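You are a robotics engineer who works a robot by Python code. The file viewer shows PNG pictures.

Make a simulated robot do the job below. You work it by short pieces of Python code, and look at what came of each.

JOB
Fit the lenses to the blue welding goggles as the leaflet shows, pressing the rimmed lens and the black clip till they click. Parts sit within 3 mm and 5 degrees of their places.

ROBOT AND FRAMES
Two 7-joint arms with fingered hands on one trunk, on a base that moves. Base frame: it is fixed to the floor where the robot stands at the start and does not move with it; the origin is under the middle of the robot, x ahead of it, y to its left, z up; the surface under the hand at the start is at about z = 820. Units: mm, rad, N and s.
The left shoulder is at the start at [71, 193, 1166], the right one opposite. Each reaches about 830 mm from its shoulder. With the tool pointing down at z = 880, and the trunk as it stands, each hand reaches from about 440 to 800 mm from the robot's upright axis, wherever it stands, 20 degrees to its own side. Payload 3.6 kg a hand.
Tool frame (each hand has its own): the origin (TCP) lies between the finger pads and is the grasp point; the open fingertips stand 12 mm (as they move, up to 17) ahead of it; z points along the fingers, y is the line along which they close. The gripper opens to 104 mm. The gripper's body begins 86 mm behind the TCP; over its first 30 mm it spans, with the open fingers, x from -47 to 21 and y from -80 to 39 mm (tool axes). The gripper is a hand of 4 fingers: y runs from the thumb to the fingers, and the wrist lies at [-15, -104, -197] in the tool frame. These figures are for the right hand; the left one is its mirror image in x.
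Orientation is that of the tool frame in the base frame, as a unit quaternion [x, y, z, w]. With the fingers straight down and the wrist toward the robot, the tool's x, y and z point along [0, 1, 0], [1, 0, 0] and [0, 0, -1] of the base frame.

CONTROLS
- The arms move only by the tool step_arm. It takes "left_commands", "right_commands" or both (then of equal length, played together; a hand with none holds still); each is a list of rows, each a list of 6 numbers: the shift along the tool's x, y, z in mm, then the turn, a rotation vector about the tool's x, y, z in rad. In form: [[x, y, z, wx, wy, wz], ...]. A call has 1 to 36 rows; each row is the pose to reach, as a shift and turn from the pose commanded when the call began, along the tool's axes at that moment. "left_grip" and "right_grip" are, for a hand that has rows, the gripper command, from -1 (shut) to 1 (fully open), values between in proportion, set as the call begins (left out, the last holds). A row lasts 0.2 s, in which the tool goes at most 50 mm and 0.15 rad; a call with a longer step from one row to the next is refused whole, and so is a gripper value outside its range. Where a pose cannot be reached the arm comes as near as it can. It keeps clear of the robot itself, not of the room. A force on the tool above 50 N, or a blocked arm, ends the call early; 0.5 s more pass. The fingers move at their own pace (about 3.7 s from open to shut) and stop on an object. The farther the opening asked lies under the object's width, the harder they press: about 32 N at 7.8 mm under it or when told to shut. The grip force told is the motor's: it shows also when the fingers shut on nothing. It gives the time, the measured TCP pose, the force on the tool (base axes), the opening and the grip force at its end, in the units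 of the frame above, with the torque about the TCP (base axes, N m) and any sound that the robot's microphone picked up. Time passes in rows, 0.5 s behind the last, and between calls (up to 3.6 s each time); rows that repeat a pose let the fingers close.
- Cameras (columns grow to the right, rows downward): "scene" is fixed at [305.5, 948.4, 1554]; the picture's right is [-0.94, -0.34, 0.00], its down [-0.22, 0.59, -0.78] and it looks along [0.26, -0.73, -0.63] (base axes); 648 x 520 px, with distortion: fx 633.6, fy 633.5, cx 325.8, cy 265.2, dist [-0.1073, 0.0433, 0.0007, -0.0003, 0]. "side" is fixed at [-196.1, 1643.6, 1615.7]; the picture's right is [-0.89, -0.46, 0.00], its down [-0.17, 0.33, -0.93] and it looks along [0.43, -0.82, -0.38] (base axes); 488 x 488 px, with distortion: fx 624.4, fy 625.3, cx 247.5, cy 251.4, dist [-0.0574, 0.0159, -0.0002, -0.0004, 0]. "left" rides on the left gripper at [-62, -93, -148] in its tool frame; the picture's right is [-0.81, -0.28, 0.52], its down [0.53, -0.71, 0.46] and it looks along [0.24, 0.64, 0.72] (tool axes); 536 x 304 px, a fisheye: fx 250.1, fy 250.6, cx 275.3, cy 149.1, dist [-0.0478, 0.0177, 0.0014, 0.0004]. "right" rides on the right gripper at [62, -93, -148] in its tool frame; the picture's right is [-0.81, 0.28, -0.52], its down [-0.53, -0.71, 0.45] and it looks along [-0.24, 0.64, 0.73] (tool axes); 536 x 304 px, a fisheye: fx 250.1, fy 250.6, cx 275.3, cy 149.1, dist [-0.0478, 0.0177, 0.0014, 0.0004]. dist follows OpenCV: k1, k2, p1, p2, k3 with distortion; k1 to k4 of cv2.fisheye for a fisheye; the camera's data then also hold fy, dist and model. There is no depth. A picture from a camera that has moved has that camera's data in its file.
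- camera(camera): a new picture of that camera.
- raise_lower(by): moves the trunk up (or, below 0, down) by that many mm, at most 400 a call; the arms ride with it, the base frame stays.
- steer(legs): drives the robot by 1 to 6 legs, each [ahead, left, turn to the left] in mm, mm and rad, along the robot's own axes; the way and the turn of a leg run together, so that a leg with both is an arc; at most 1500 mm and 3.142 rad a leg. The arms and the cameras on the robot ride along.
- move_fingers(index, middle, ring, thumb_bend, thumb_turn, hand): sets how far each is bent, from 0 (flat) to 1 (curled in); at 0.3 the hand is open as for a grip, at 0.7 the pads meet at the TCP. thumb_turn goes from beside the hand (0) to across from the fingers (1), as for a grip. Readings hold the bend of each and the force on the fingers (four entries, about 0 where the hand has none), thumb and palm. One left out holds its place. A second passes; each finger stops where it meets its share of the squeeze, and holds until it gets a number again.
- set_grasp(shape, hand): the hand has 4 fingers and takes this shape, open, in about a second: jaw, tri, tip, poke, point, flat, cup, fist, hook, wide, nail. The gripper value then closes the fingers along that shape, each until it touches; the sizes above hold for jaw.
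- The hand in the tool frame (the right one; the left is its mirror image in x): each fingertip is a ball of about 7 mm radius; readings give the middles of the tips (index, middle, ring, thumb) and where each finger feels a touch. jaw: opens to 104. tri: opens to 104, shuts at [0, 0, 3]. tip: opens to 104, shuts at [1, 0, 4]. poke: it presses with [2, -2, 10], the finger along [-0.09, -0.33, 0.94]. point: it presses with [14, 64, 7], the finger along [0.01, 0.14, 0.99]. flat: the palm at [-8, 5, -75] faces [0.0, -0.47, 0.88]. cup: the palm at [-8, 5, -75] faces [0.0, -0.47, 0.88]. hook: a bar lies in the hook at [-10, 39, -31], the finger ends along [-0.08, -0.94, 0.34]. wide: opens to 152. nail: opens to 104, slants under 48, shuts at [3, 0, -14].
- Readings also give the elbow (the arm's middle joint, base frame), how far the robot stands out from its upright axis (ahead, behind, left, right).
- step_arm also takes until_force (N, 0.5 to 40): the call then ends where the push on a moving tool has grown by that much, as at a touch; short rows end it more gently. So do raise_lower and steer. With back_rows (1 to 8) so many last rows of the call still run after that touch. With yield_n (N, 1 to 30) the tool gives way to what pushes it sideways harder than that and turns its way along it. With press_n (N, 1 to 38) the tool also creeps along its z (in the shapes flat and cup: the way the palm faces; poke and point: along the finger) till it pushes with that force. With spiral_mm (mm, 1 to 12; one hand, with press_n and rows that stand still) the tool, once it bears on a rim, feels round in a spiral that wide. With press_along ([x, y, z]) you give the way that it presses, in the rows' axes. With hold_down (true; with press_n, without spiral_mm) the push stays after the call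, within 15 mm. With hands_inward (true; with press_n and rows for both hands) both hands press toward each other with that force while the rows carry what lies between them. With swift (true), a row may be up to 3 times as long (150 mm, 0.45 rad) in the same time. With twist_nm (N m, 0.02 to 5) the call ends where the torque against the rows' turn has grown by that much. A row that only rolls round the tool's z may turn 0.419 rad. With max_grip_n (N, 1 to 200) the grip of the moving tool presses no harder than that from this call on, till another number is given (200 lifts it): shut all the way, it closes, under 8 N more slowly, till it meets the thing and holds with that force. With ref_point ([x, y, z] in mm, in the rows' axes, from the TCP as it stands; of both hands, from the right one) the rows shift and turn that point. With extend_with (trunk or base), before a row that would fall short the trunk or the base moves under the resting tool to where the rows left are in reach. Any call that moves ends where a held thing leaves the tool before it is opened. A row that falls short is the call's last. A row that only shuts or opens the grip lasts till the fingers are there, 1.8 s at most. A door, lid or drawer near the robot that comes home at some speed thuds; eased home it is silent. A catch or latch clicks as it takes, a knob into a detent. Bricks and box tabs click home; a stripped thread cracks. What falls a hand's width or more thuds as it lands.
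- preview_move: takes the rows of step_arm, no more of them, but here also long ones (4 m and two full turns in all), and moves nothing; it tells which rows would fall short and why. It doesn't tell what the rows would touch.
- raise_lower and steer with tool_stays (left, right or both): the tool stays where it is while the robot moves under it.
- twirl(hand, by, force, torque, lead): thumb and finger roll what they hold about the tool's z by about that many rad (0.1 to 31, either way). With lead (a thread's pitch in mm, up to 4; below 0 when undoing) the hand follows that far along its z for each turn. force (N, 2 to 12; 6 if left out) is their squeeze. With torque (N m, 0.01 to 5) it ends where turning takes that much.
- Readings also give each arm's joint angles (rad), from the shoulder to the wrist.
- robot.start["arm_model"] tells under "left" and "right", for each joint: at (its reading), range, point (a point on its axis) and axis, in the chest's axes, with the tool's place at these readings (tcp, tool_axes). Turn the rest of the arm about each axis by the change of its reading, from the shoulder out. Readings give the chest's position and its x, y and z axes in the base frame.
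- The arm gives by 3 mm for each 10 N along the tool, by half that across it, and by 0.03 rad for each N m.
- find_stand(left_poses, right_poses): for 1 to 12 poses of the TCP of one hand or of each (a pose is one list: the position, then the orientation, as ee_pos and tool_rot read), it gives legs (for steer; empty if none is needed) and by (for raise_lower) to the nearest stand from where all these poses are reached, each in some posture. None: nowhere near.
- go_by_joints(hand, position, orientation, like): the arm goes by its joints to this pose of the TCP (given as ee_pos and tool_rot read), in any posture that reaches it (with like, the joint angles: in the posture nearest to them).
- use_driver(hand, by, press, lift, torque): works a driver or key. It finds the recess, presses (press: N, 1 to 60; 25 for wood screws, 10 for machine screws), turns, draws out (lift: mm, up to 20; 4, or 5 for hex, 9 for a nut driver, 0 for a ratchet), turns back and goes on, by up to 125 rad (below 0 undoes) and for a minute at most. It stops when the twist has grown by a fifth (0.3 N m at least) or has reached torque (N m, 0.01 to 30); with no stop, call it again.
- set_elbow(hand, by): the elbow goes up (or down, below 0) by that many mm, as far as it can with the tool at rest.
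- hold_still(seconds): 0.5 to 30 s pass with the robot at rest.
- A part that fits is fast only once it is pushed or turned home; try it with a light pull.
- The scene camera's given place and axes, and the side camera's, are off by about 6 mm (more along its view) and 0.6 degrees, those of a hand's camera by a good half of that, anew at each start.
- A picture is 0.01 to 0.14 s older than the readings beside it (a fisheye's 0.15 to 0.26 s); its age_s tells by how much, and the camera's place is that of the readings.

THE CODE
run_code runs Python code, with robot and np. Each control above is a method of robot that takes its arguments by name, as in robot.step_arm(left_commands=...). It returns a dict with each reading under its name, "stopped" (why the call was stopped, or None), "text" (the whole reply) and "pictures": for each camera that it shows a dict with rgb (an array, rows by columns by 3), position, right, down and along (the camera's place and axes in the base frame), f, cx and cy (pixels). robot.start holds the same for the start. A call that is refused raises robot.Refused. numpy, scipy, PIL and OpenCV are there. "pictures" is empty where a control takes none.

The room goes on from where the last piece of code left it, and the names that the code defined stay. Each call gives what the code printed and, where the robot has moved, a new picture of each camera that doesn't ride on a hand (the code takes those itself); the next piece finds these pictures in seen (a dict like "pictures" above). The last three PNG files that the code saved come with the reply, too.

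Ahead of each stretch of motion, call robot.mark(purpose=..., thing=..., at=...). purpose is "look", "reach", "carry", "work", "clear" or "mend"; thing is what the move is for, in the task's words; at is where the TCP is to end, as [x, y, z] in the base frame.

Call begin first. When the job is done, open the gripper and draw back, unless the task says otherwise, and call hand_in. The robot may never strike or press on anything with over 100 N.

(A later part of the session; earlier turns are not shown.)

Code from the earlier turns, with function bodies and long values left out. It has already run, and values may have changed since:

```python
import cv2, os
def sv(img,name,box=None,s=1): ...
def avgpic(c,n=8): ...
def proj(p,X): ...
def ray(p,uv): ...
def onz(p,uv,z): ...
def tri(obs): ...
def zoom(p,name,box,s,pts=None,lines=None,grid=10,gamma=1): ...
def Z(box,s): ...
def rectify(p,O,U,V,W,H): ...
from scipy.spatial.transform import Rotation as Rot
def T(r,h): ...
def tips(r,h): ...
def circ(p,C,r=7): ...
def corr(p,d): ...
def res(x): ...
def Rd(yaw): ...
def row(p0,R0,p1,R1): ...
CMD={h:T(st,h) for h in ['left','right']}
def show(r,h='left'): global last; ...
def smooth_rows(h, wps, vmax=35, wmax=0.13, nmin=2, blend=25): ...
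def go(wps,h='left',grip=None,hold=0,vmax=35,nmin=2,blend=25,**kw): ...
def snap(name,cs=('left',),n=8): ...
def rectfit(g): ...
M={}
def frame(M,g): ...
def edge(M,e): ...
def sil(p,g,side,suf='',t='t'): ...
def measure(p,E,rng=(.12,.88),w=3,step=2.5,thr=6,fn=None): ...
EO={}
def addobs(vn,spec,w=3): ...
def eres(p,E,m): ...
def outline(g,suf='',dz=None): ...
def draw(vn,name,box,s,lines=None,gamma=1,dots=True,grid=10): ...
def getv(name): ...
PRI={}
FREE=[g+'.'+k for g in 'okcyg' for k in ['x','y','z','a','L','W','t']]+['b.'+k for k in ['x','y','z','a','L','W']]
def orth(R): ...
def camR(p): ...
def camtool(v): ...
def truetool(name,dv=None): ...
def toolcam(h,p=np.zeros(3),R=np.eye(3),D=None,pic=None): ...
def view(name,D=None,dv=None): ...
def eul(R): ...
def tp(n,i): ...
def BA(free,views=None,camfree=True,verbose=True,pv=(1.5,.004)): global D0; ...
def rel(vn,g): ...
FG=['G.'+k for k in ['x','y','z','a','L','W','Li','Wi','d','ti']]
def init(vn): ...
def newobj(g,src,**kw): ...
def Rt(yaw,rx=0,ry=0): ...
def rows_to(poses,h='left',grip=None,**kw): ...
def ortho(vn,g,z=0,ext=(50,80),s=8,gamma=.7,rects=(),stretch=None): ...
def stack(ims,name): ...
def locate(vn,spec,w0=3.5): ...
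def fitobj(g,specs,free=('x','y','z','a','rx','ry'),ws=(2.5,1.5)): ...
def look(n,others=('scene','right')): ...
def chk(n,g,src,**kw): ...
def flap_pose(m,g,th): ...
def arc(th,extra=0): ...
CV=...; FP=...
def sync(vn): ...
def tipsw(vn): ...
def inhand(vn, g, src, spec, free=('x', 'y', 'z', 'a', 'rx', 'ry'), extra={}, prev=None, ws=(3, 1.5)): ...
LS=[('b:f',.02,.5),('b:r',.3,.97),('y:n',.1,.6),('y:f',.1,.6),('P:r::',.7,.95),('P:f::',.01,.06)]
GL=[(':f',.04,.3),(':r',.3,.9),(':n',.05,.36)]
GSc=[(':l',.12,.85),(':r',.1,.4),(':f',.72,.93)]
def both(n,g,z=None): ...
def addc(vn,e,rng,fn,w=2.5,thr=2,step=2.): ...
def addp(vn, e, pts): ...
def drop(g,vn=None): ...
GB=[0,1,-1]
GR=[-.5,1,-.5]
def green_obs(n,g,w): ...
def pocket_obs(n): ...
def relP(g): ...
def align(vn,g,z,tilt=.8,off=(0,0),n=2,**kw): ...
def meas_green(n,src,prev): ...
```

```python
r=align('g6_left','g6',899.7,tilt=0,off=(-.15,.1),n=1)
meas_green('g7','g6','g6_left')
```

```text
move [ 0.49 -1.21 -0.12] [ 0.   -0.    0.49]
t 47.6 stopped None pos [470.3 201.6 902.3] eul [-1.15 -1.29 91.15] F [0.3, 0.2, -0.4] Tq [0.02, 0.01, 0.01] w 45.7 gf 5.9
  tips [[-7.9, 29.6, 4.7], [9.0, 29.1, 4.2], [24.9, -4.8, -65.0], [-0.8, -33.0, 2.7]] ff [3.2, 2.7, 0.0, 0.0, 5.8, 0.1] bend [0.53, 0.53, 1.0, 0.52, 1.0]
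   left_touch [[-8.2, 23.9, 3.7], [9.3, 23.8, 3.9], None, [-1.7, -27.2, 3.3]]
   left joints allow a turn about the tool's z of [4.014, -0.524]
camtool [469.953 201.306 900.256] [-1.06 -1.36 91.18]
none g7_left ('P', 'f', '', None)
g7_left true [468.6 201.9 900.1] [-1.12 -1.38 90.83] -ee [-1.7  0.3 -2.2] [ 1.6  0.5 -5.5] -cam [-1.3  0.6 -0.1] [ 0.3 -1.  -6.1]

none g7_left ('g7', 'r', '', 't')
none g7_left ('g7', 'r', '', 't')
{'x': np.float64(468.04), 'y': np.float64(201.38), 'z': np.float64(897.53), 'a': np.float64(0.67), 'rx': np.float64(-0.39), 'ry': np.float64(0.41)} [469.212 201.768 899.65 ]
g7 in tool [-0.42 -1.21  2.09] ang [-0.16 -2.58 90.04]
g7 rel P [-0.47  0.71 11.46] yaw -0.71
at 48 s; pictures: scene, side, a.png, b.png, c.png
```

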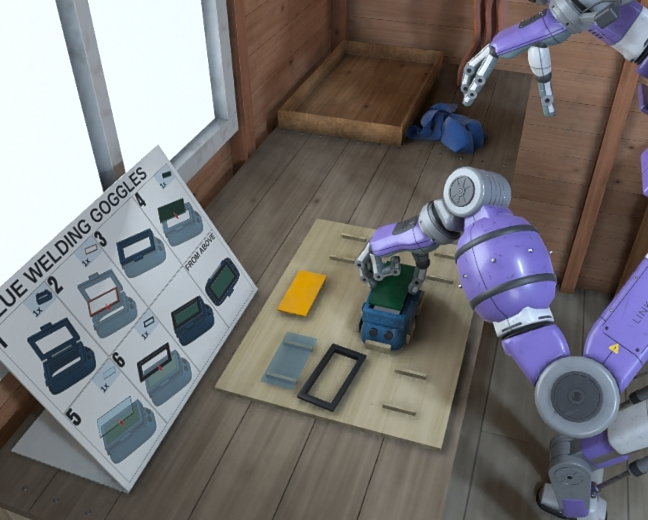

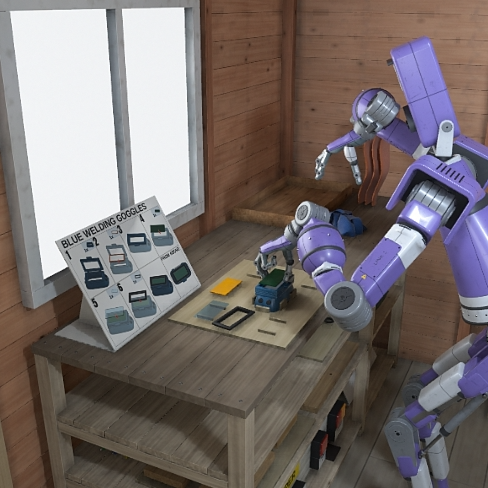

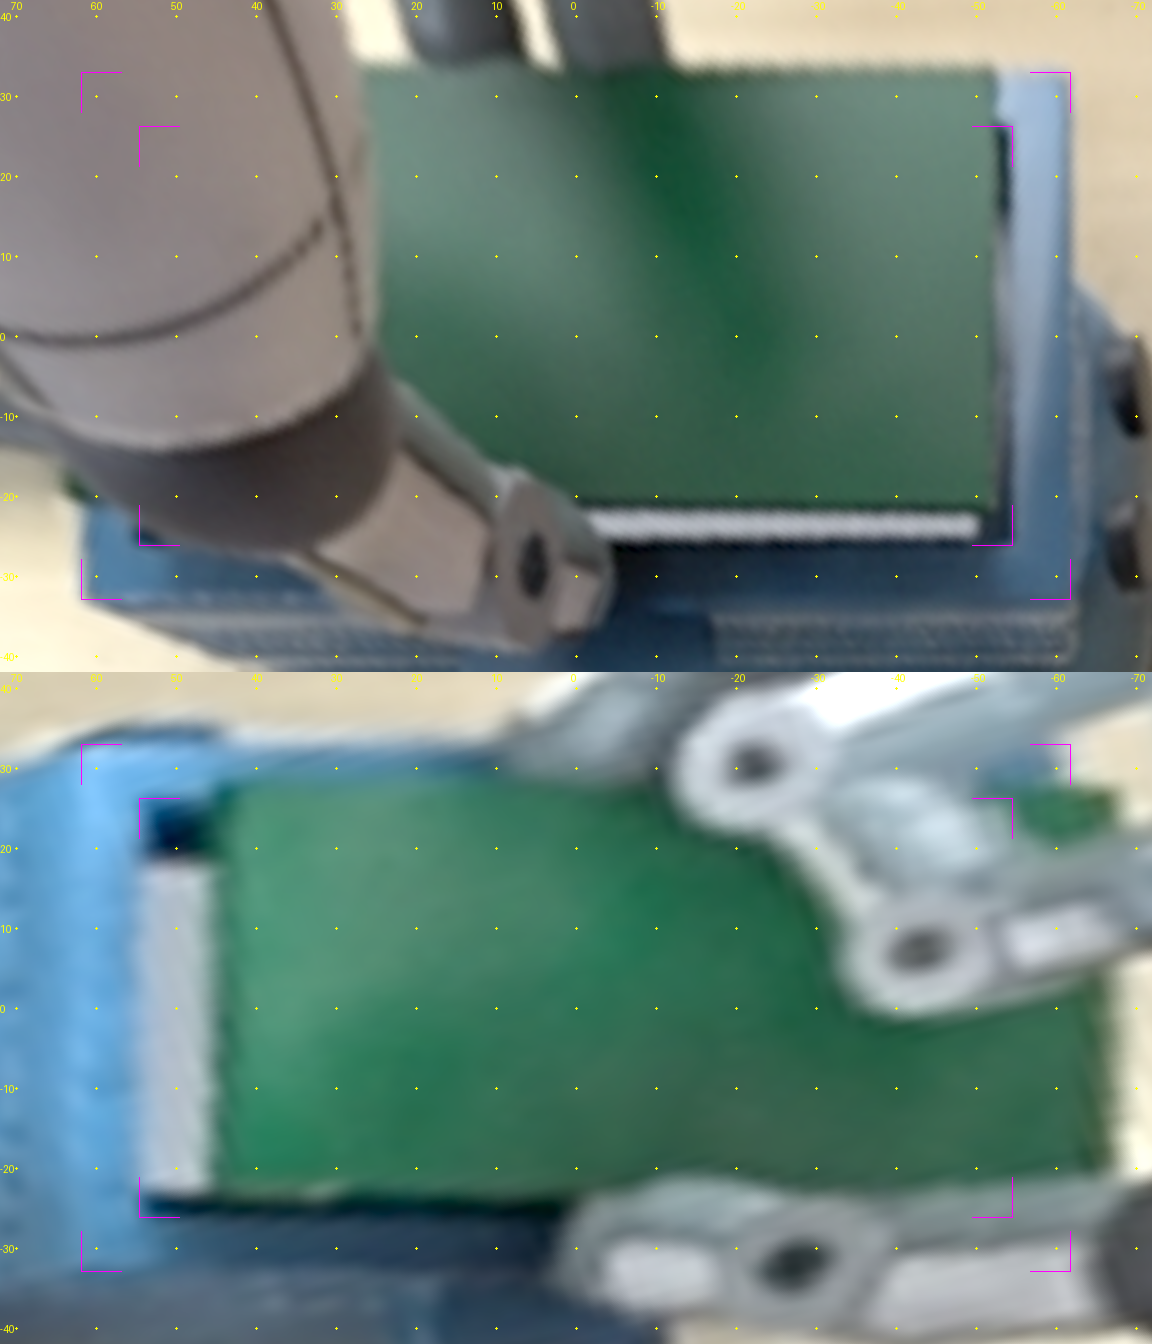

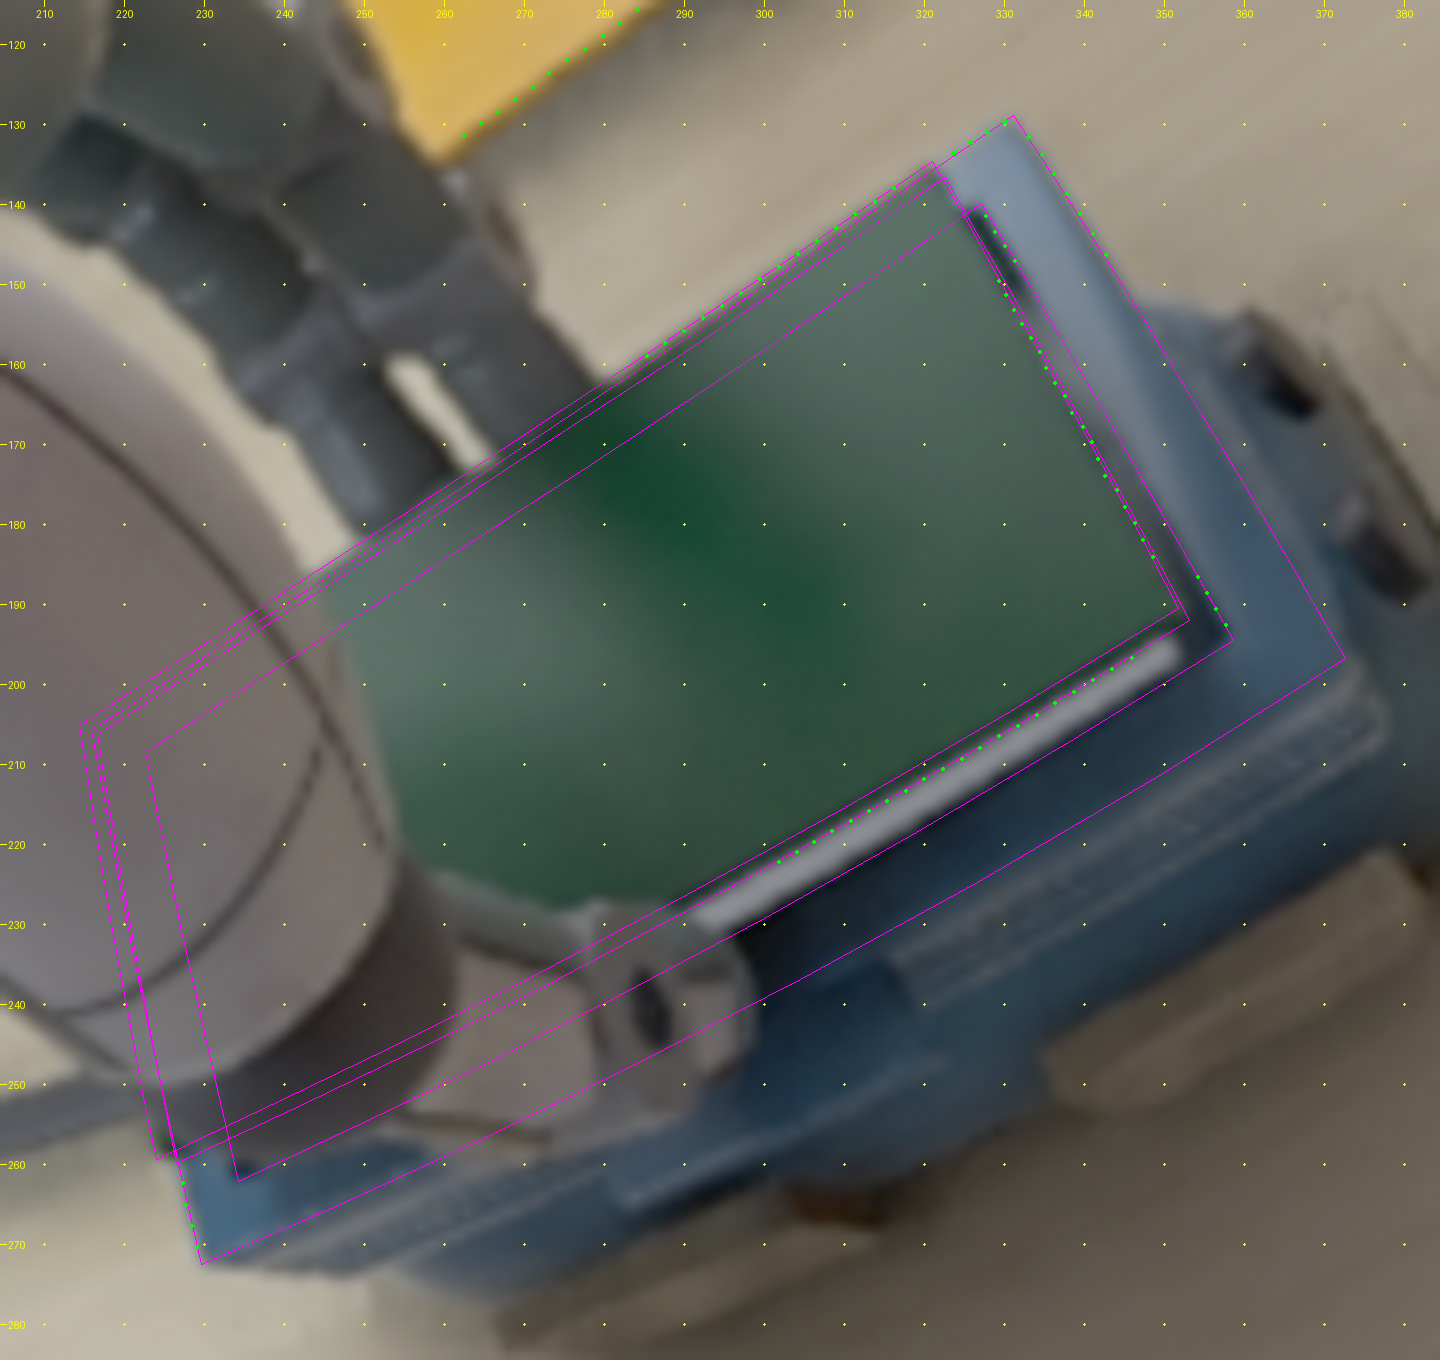

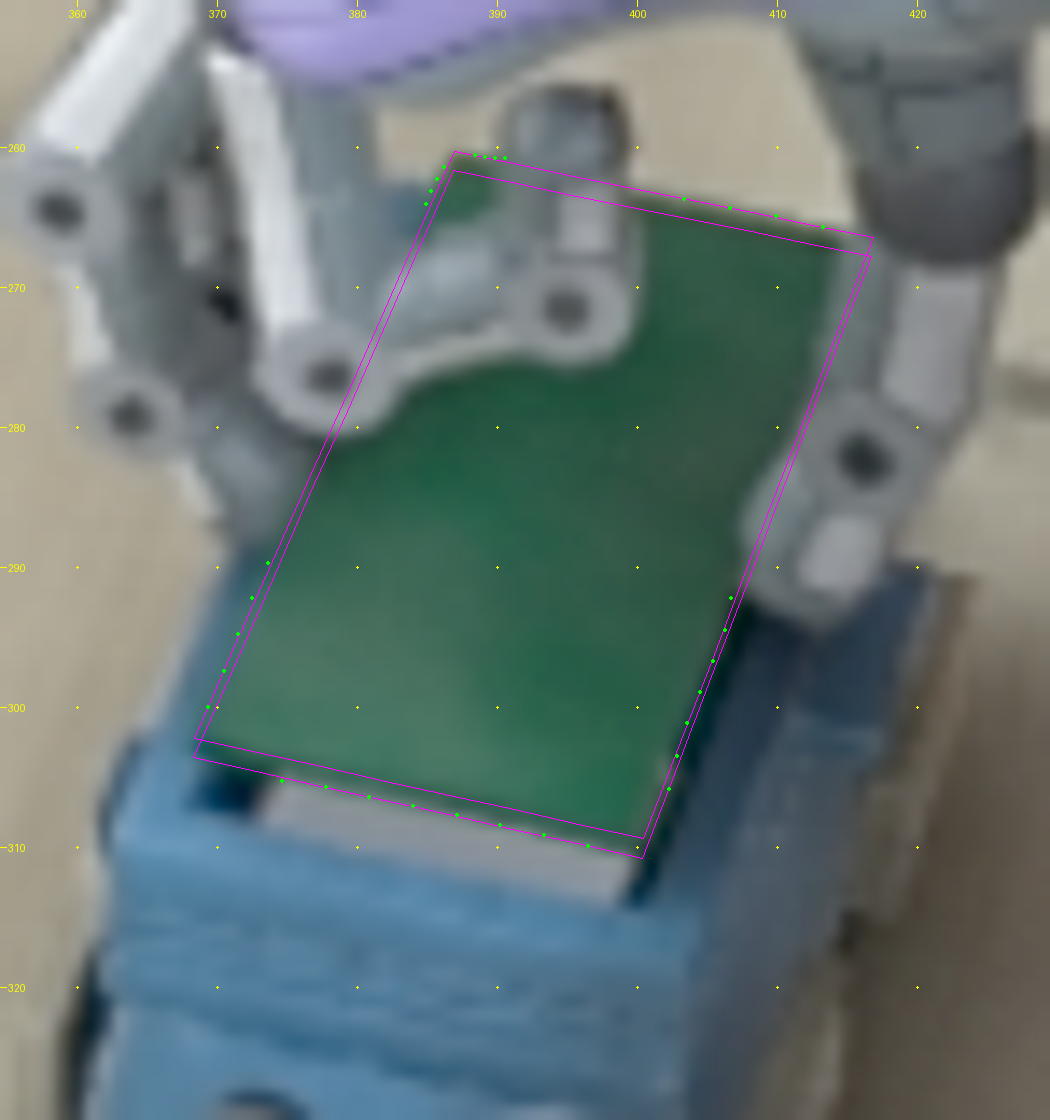

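```python
r=align('g7_left','g7',truetool('g7_left')[0][2]-.5,tilt=0,off=(-.15,.05),n=1)
meas_green('g8','g7','g7_left')
```

```text
move [ 0.33 -0.64 -0.5 ] [ 0.   -0.    0.71]
t 48.2 stopped None pos [470.9 199.6 899.8] eul [-1.07 -1.2  91.63] F [0.0, -0.2, -0.4] Tq [0.01, -0.04, -0.03] w 45.7 gf 6.1
  tips [[-7.9, 29.6, 4.7], [9.0, 29.1, 4.2], [24.9, -4.8, -65.0], [0.5, -33.1, 3.2]] ff [3.5, 3.3, 0.0, 0.1, 6.0, 0.0] bend [0.53, 0.53, 1.0, 0.52, 1.0]
   left_touch [[-8.5, 23.4, 4.5], [7.6, 24.5, 6.3], None, [0.2, -27.2, 3.2]]
   left joints allow a turn about the tool's z of [4.014, -0.524]
camtool [470.224 200.789 899.396] [-1.12 -1.31 91.67]
g8_left true [469.8 200.6 899.1] [-1.17 -1.32 91.61] -ee [-1.1  1.  -0.7] [ 2.2 -1.6 -0.4] -cam [-0.4 -0.2 -0.3] [ 0.3 -0.9 -1. ]

{'x': np.float64(468.69), 'y': np.float64(199.85), 'z': np.float64(896.46), 'a': np.float64(1.7), 'rx': np.float64(-0.39), 'ry': np.float64(0.09)} [469.894 200.318 898.843]
g8 in tool [-0.49 -1.27  2.34] ang [-0.33 -2.37 89.95]
g8 rel P [ 0.15 -0.83 10.4 ] yaw 0.32
at 48 s; pictures: scene, side, a.png, b.png, c.png
```

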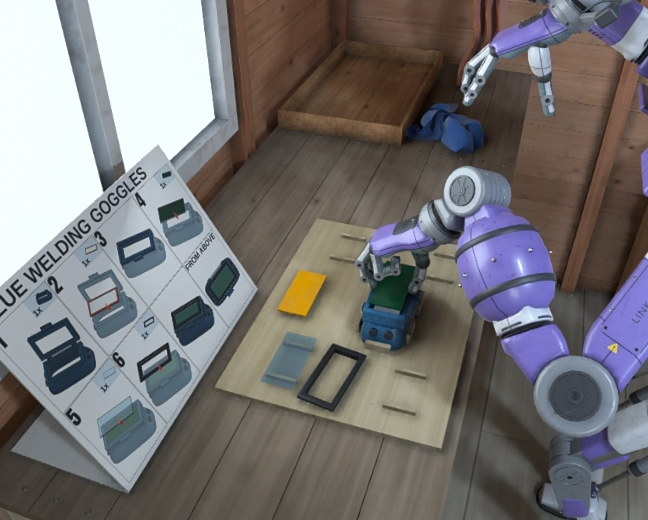

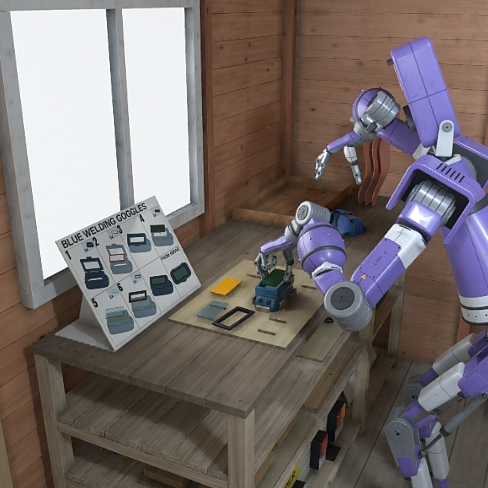

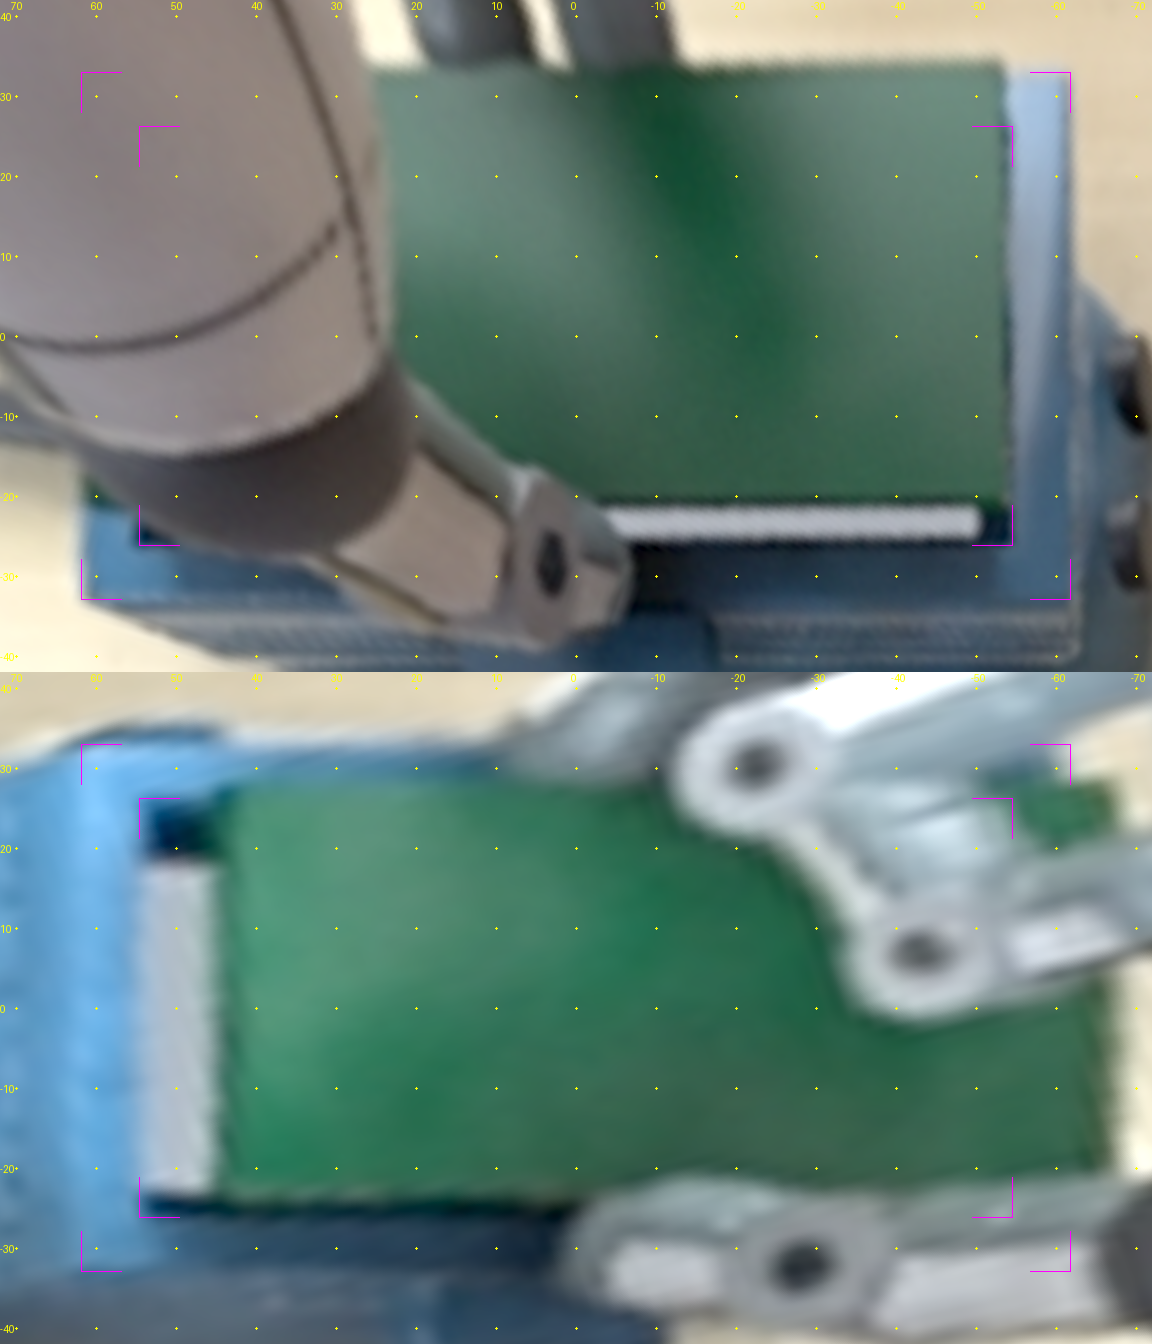

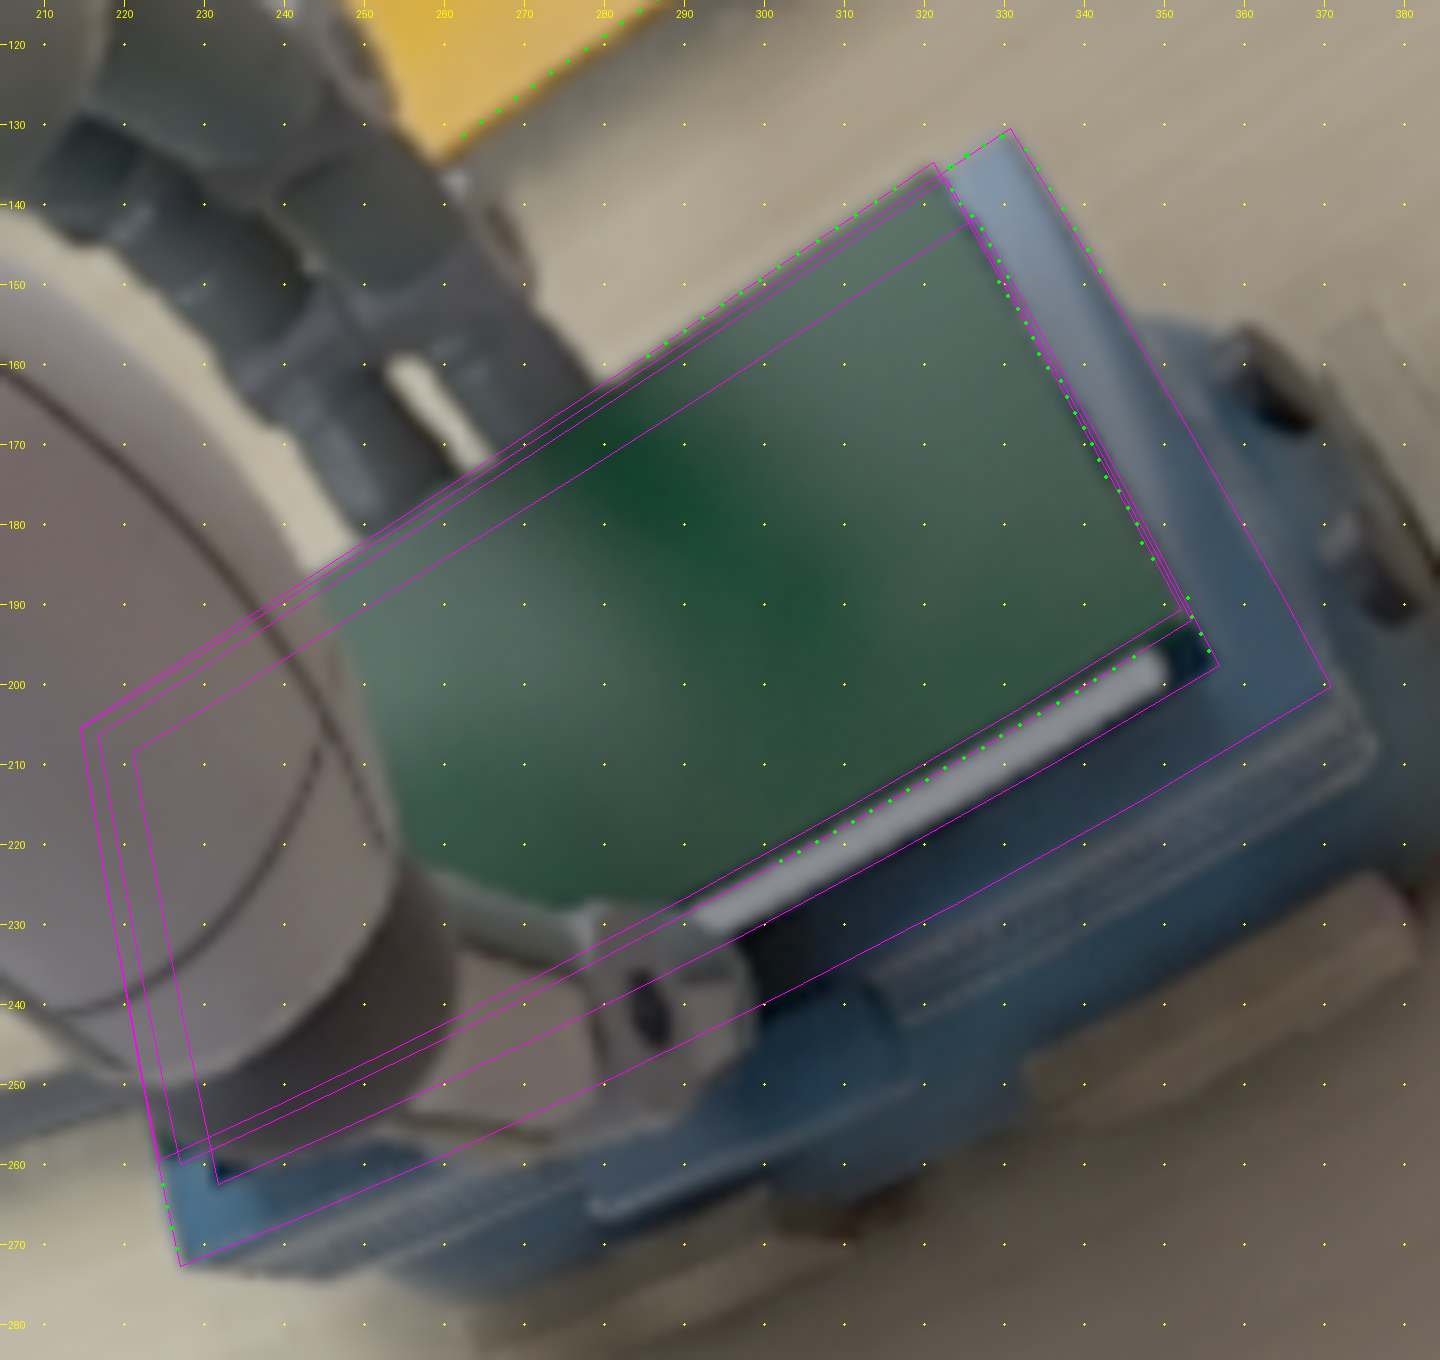

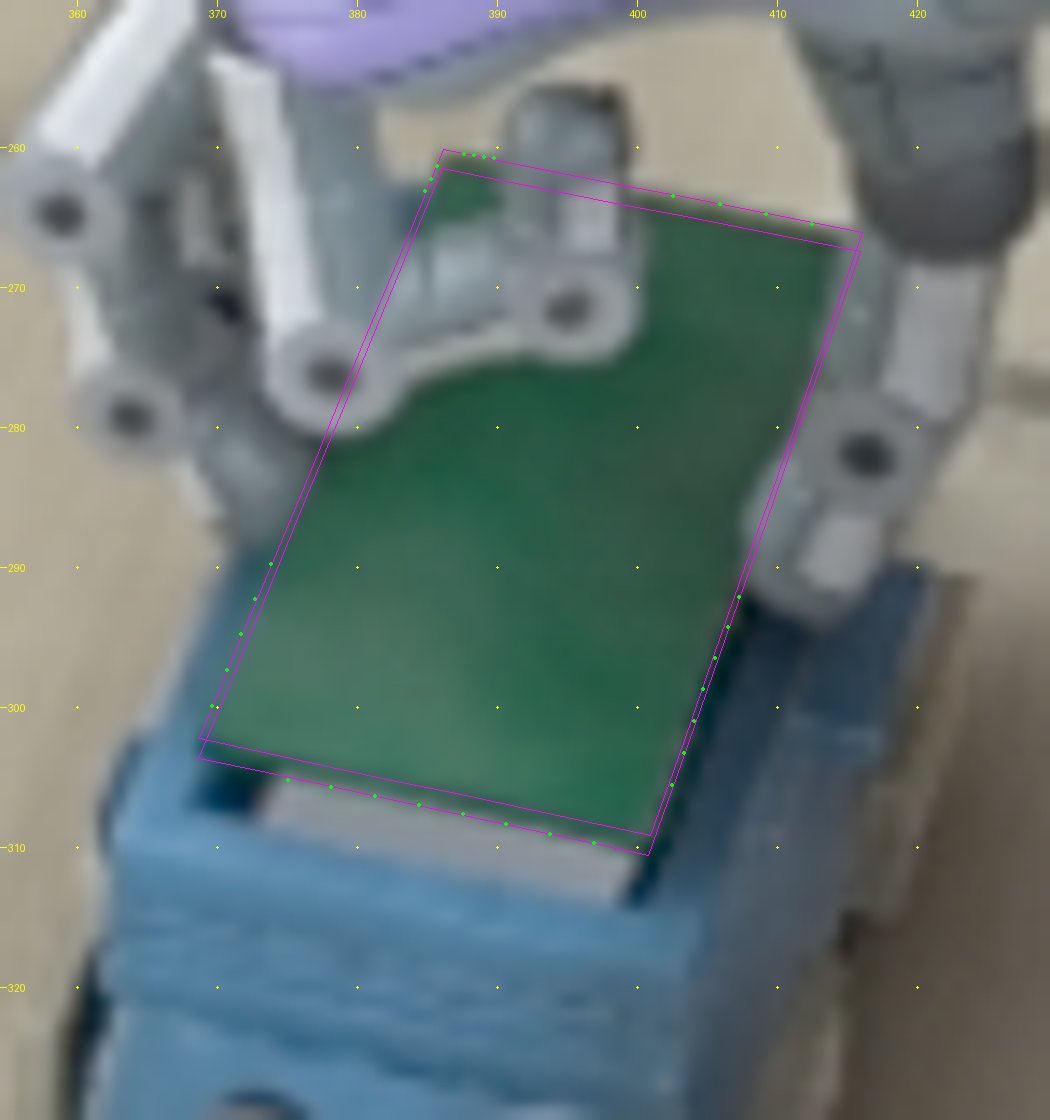

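```python
def nudge(dx=0,dy=0,dz=0,da=0,n=1,**kw):
    p,R=CMD['left']; return rows_to([(p+[dx,dy,dz],Rot.from_euler('z',da,degrees=True).as_matrix()@R)]*n,**kw)
sync('g8_left'); r=nudge(-.1,.65,0,-.2)
meas_green('g9','g8','g8_left')
os.remove('b.png'); os.remove('c.png')
```

```text
t 48.7 stopped None pos [469.1 200.6 900.9] eul [-0.99 -1.12 91.79] F [0.5, 0.7, -0.6] Tq [0.0, 0.0, 0.01] w 45.7 gf 6.3
  tips [[-7.9, 29.6, 4.7], [9.0, 29.1, 4.2], [24.9, -4.8, -65.0], [0.5, -33.1, 3.2]] ff [3.2, 2.9, 0.1, 0.0, 5.9, 0.0] bend [0.53, 0.53, 1.0, 0.52, 1.0]
   left_touch [[-8.1, 24.0, 3.9], [7.8, 24.5, 4.4], None, [0.7, -26.7, 2.5]]
   left joints allow a turn about the tool's z of [4.014, -0.524]
camtool [471.267 201.596 899.094] [-1.22 -1.33 91.52]
g9_left true [469.7 200.6 899.2] [-1.16 -1.33 91.63] -ee [ 0.6 -0.  -1.7] [ 3.8 -2.9 -2.9] -cam [-1.5 -1.   0.1] [-0.   1.1  2. ]

{'x': np.float64(468.67), 'y': np.float64(200.0), 'z': np.float64(896.15), 'a': np.float64(1.72), 'rx': np.float64(-0.54), 'ry': np.float64(-0.07)} [469.667 200.298 898.924]
g9 in tool [-0.33 -1.07  2.74] ang [-0.55 -2.38 90.02]
g9 rel P [ 0.12 -0.68 10.09] yaw 0.34
at 49 s; pictures: scene, side, a.png
```

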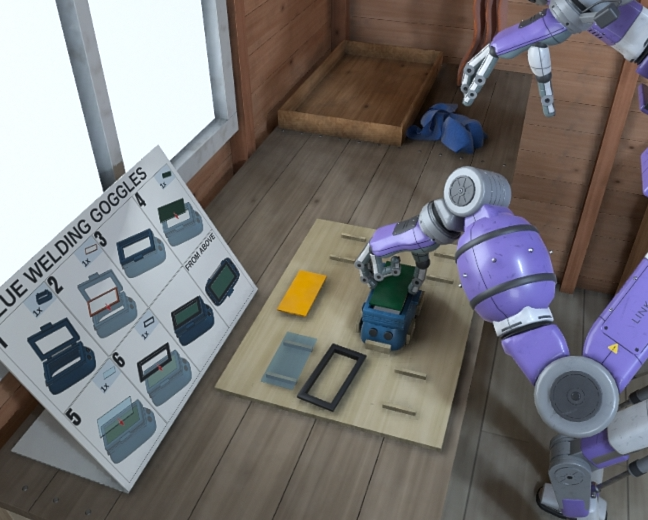

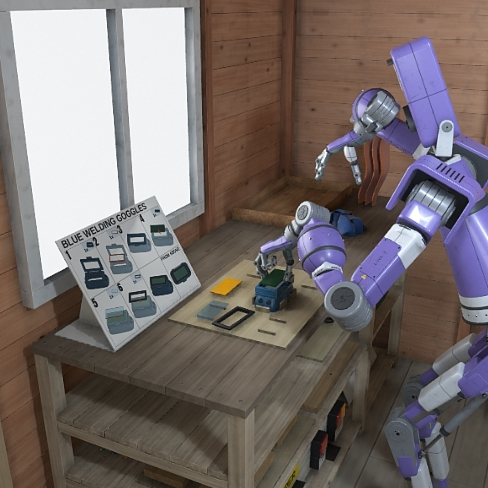

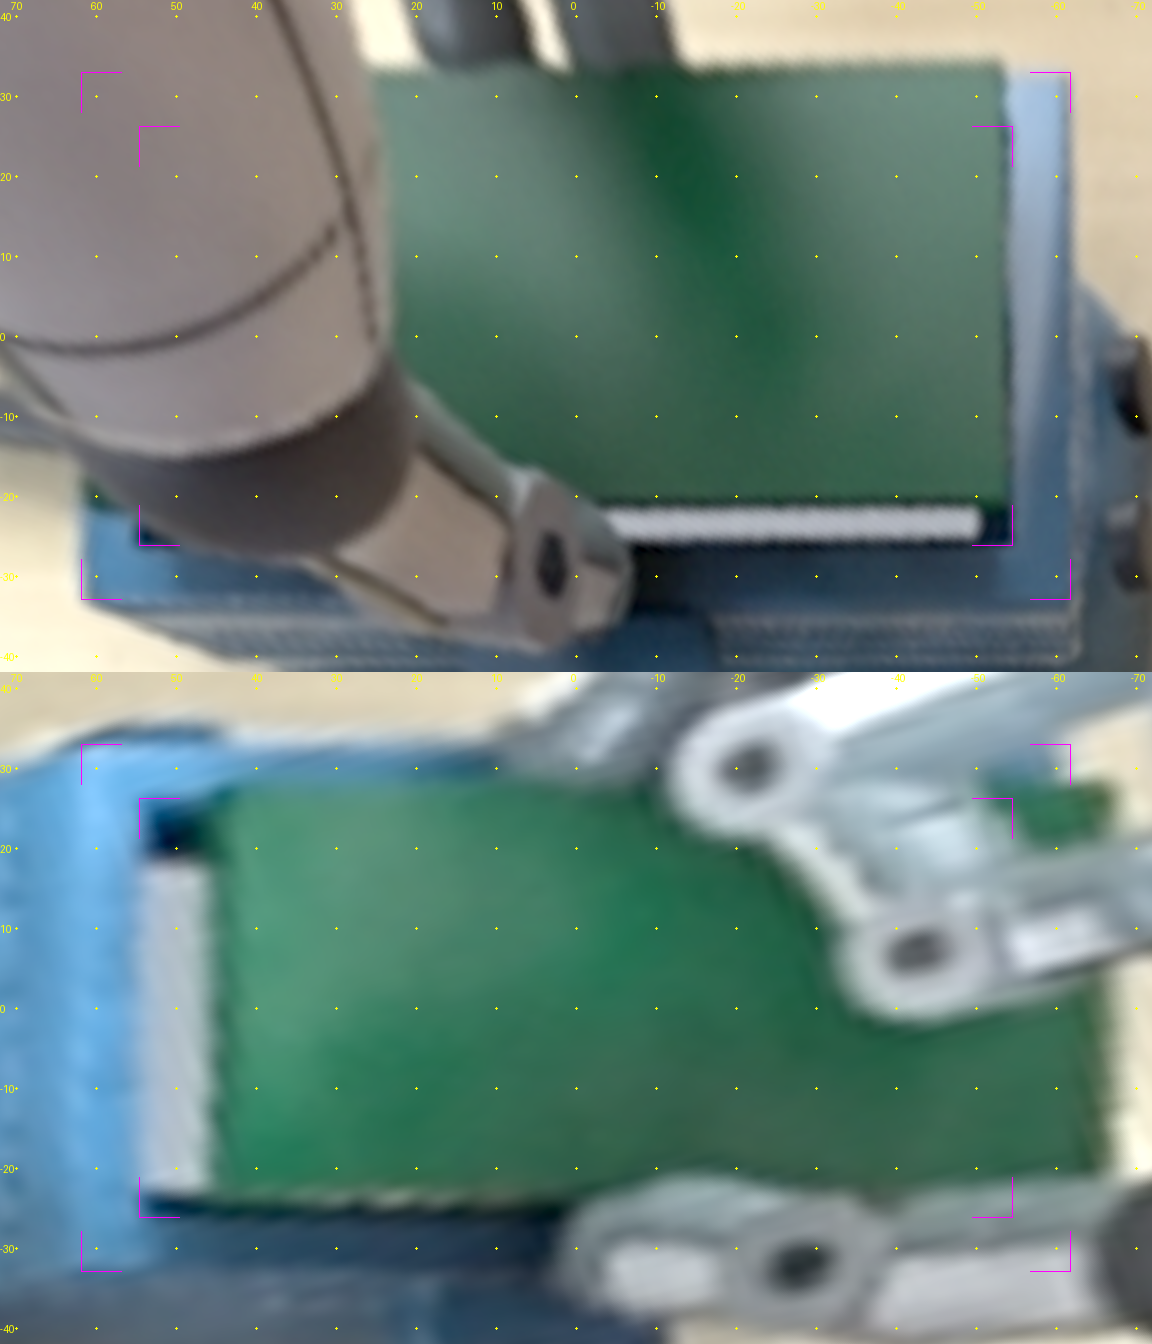

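```python
r=nudge(-.05,.45,0,-.2)
meas_green('g10','g9','g9_left')
c,R=frame(M,'P'); d=(frame(M,'g10')[0]-c)@R; da=abs(M['g10.a']-M['P.a'])
if abs(d[0])+da*.94<.75 and abs(d[1])+da*.44<.7:
    robot.mark(purpose='clear',thing='green lens',at=[469.7,201,899])
    r=nudge(n=2,grip=0.19)
    look('g11',('scene','side')); locate('g11_left',LS,w0=2.5)
    newobj('g11','g10',x=M['P.x'],y=M['P.y'],z=M['P.z']-5.5,a=M['P.a'],rx=0,ry=0); both('g11','g11')
```

```text
t 49.3 stopped None pos [469.1 200.6 900.9] eul [-1.07 -1.2  91.15] F [0.2, -0.5, -0.3] Tq [0.0, 0.02, 0.0] w 45.7 gf 6.1
  tips [[-7.9, 29.6, 4.7], [9.0, 29.1, 4.2], [24.9, -4.8, -65.0], [-1.0, -32.7, 3.5]] ff [3.5, 3.1, 0.0, 0.1, 6.0, 0.0] bend [0.53, 0.53, 1.0, 0.52, 1.0]
   left_touch [[-8.1, 23.8, 3.9], [8.0, 23.8, 5.3], None, [-1.0, -27.0, 3.1]]
   left joints allow a turn about the tool's z of [4.014, -0.524]
camtool [472.215 202.519 900.552] [-1.18 -1.36 91.13]
g10_left true [469.6 201.3 899.3] [-1.14 -1.35 91.24] -ee [ 0.5  0.7 -1.6] [ 2.6 -1.3  1.6] -cam [-2.6 -1.2 -1.3] [-0.1  0.6  2. ]

{'x': np.float64(468.45), 'y': np.float64(200.66), 'z': np.float64(896.45), 'a': np.float64(1.34), 'rx': np.float64(-0.5), 'ry': np.float64(0.06)} [469.597 201.072 898.939]
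g10 in tool [-0.44 -1.21  2.45] ang [-0.45 -2.44 90.02]
g10 rel P [-0.07 -0.01 10.38] yaw -0.04
t 50.7 stopped None pos [469.1 200.6 900.9] eul [-1.07 -1.2  91.15] F [-0.3, 0.4, -0.9] Tq [-0.03, 0.04, 0.02] w 62.2 gf 0.1
  tips [[-8.6, 38.2, 3.8], [9.2, 38.1, 4.7], [24.5, -8.1, -56.1], [0.4, -39.3, 3.0]] ff [0.1, 0.0, 0.0, 0.0, 0.0, 0.1] bend [0.46, 0.46, 0.95, 0.46, 0.99]
   left_mean force [-0.39, -0.11, 0.05]
   right_mean force [-0.15, 0.25, 0.17]
   left joints allow a turn about the tool's z of [4.014, -0.524]
camtool [472.271 202.516 900.521] [-1.15 -1.36 91.12]
g11_left true [469.4 201.5 899.5] [-1.12 -1.36 91.14] -ee [ 0.3  0.9 -1.4] [ 2.7 -0.9 -0.1] -cam [-2.9 -1.  -1. ] [-0.1  0.6  0.5]
at 51 s; pictures: scene, side, a.png, b.png, c.png
```

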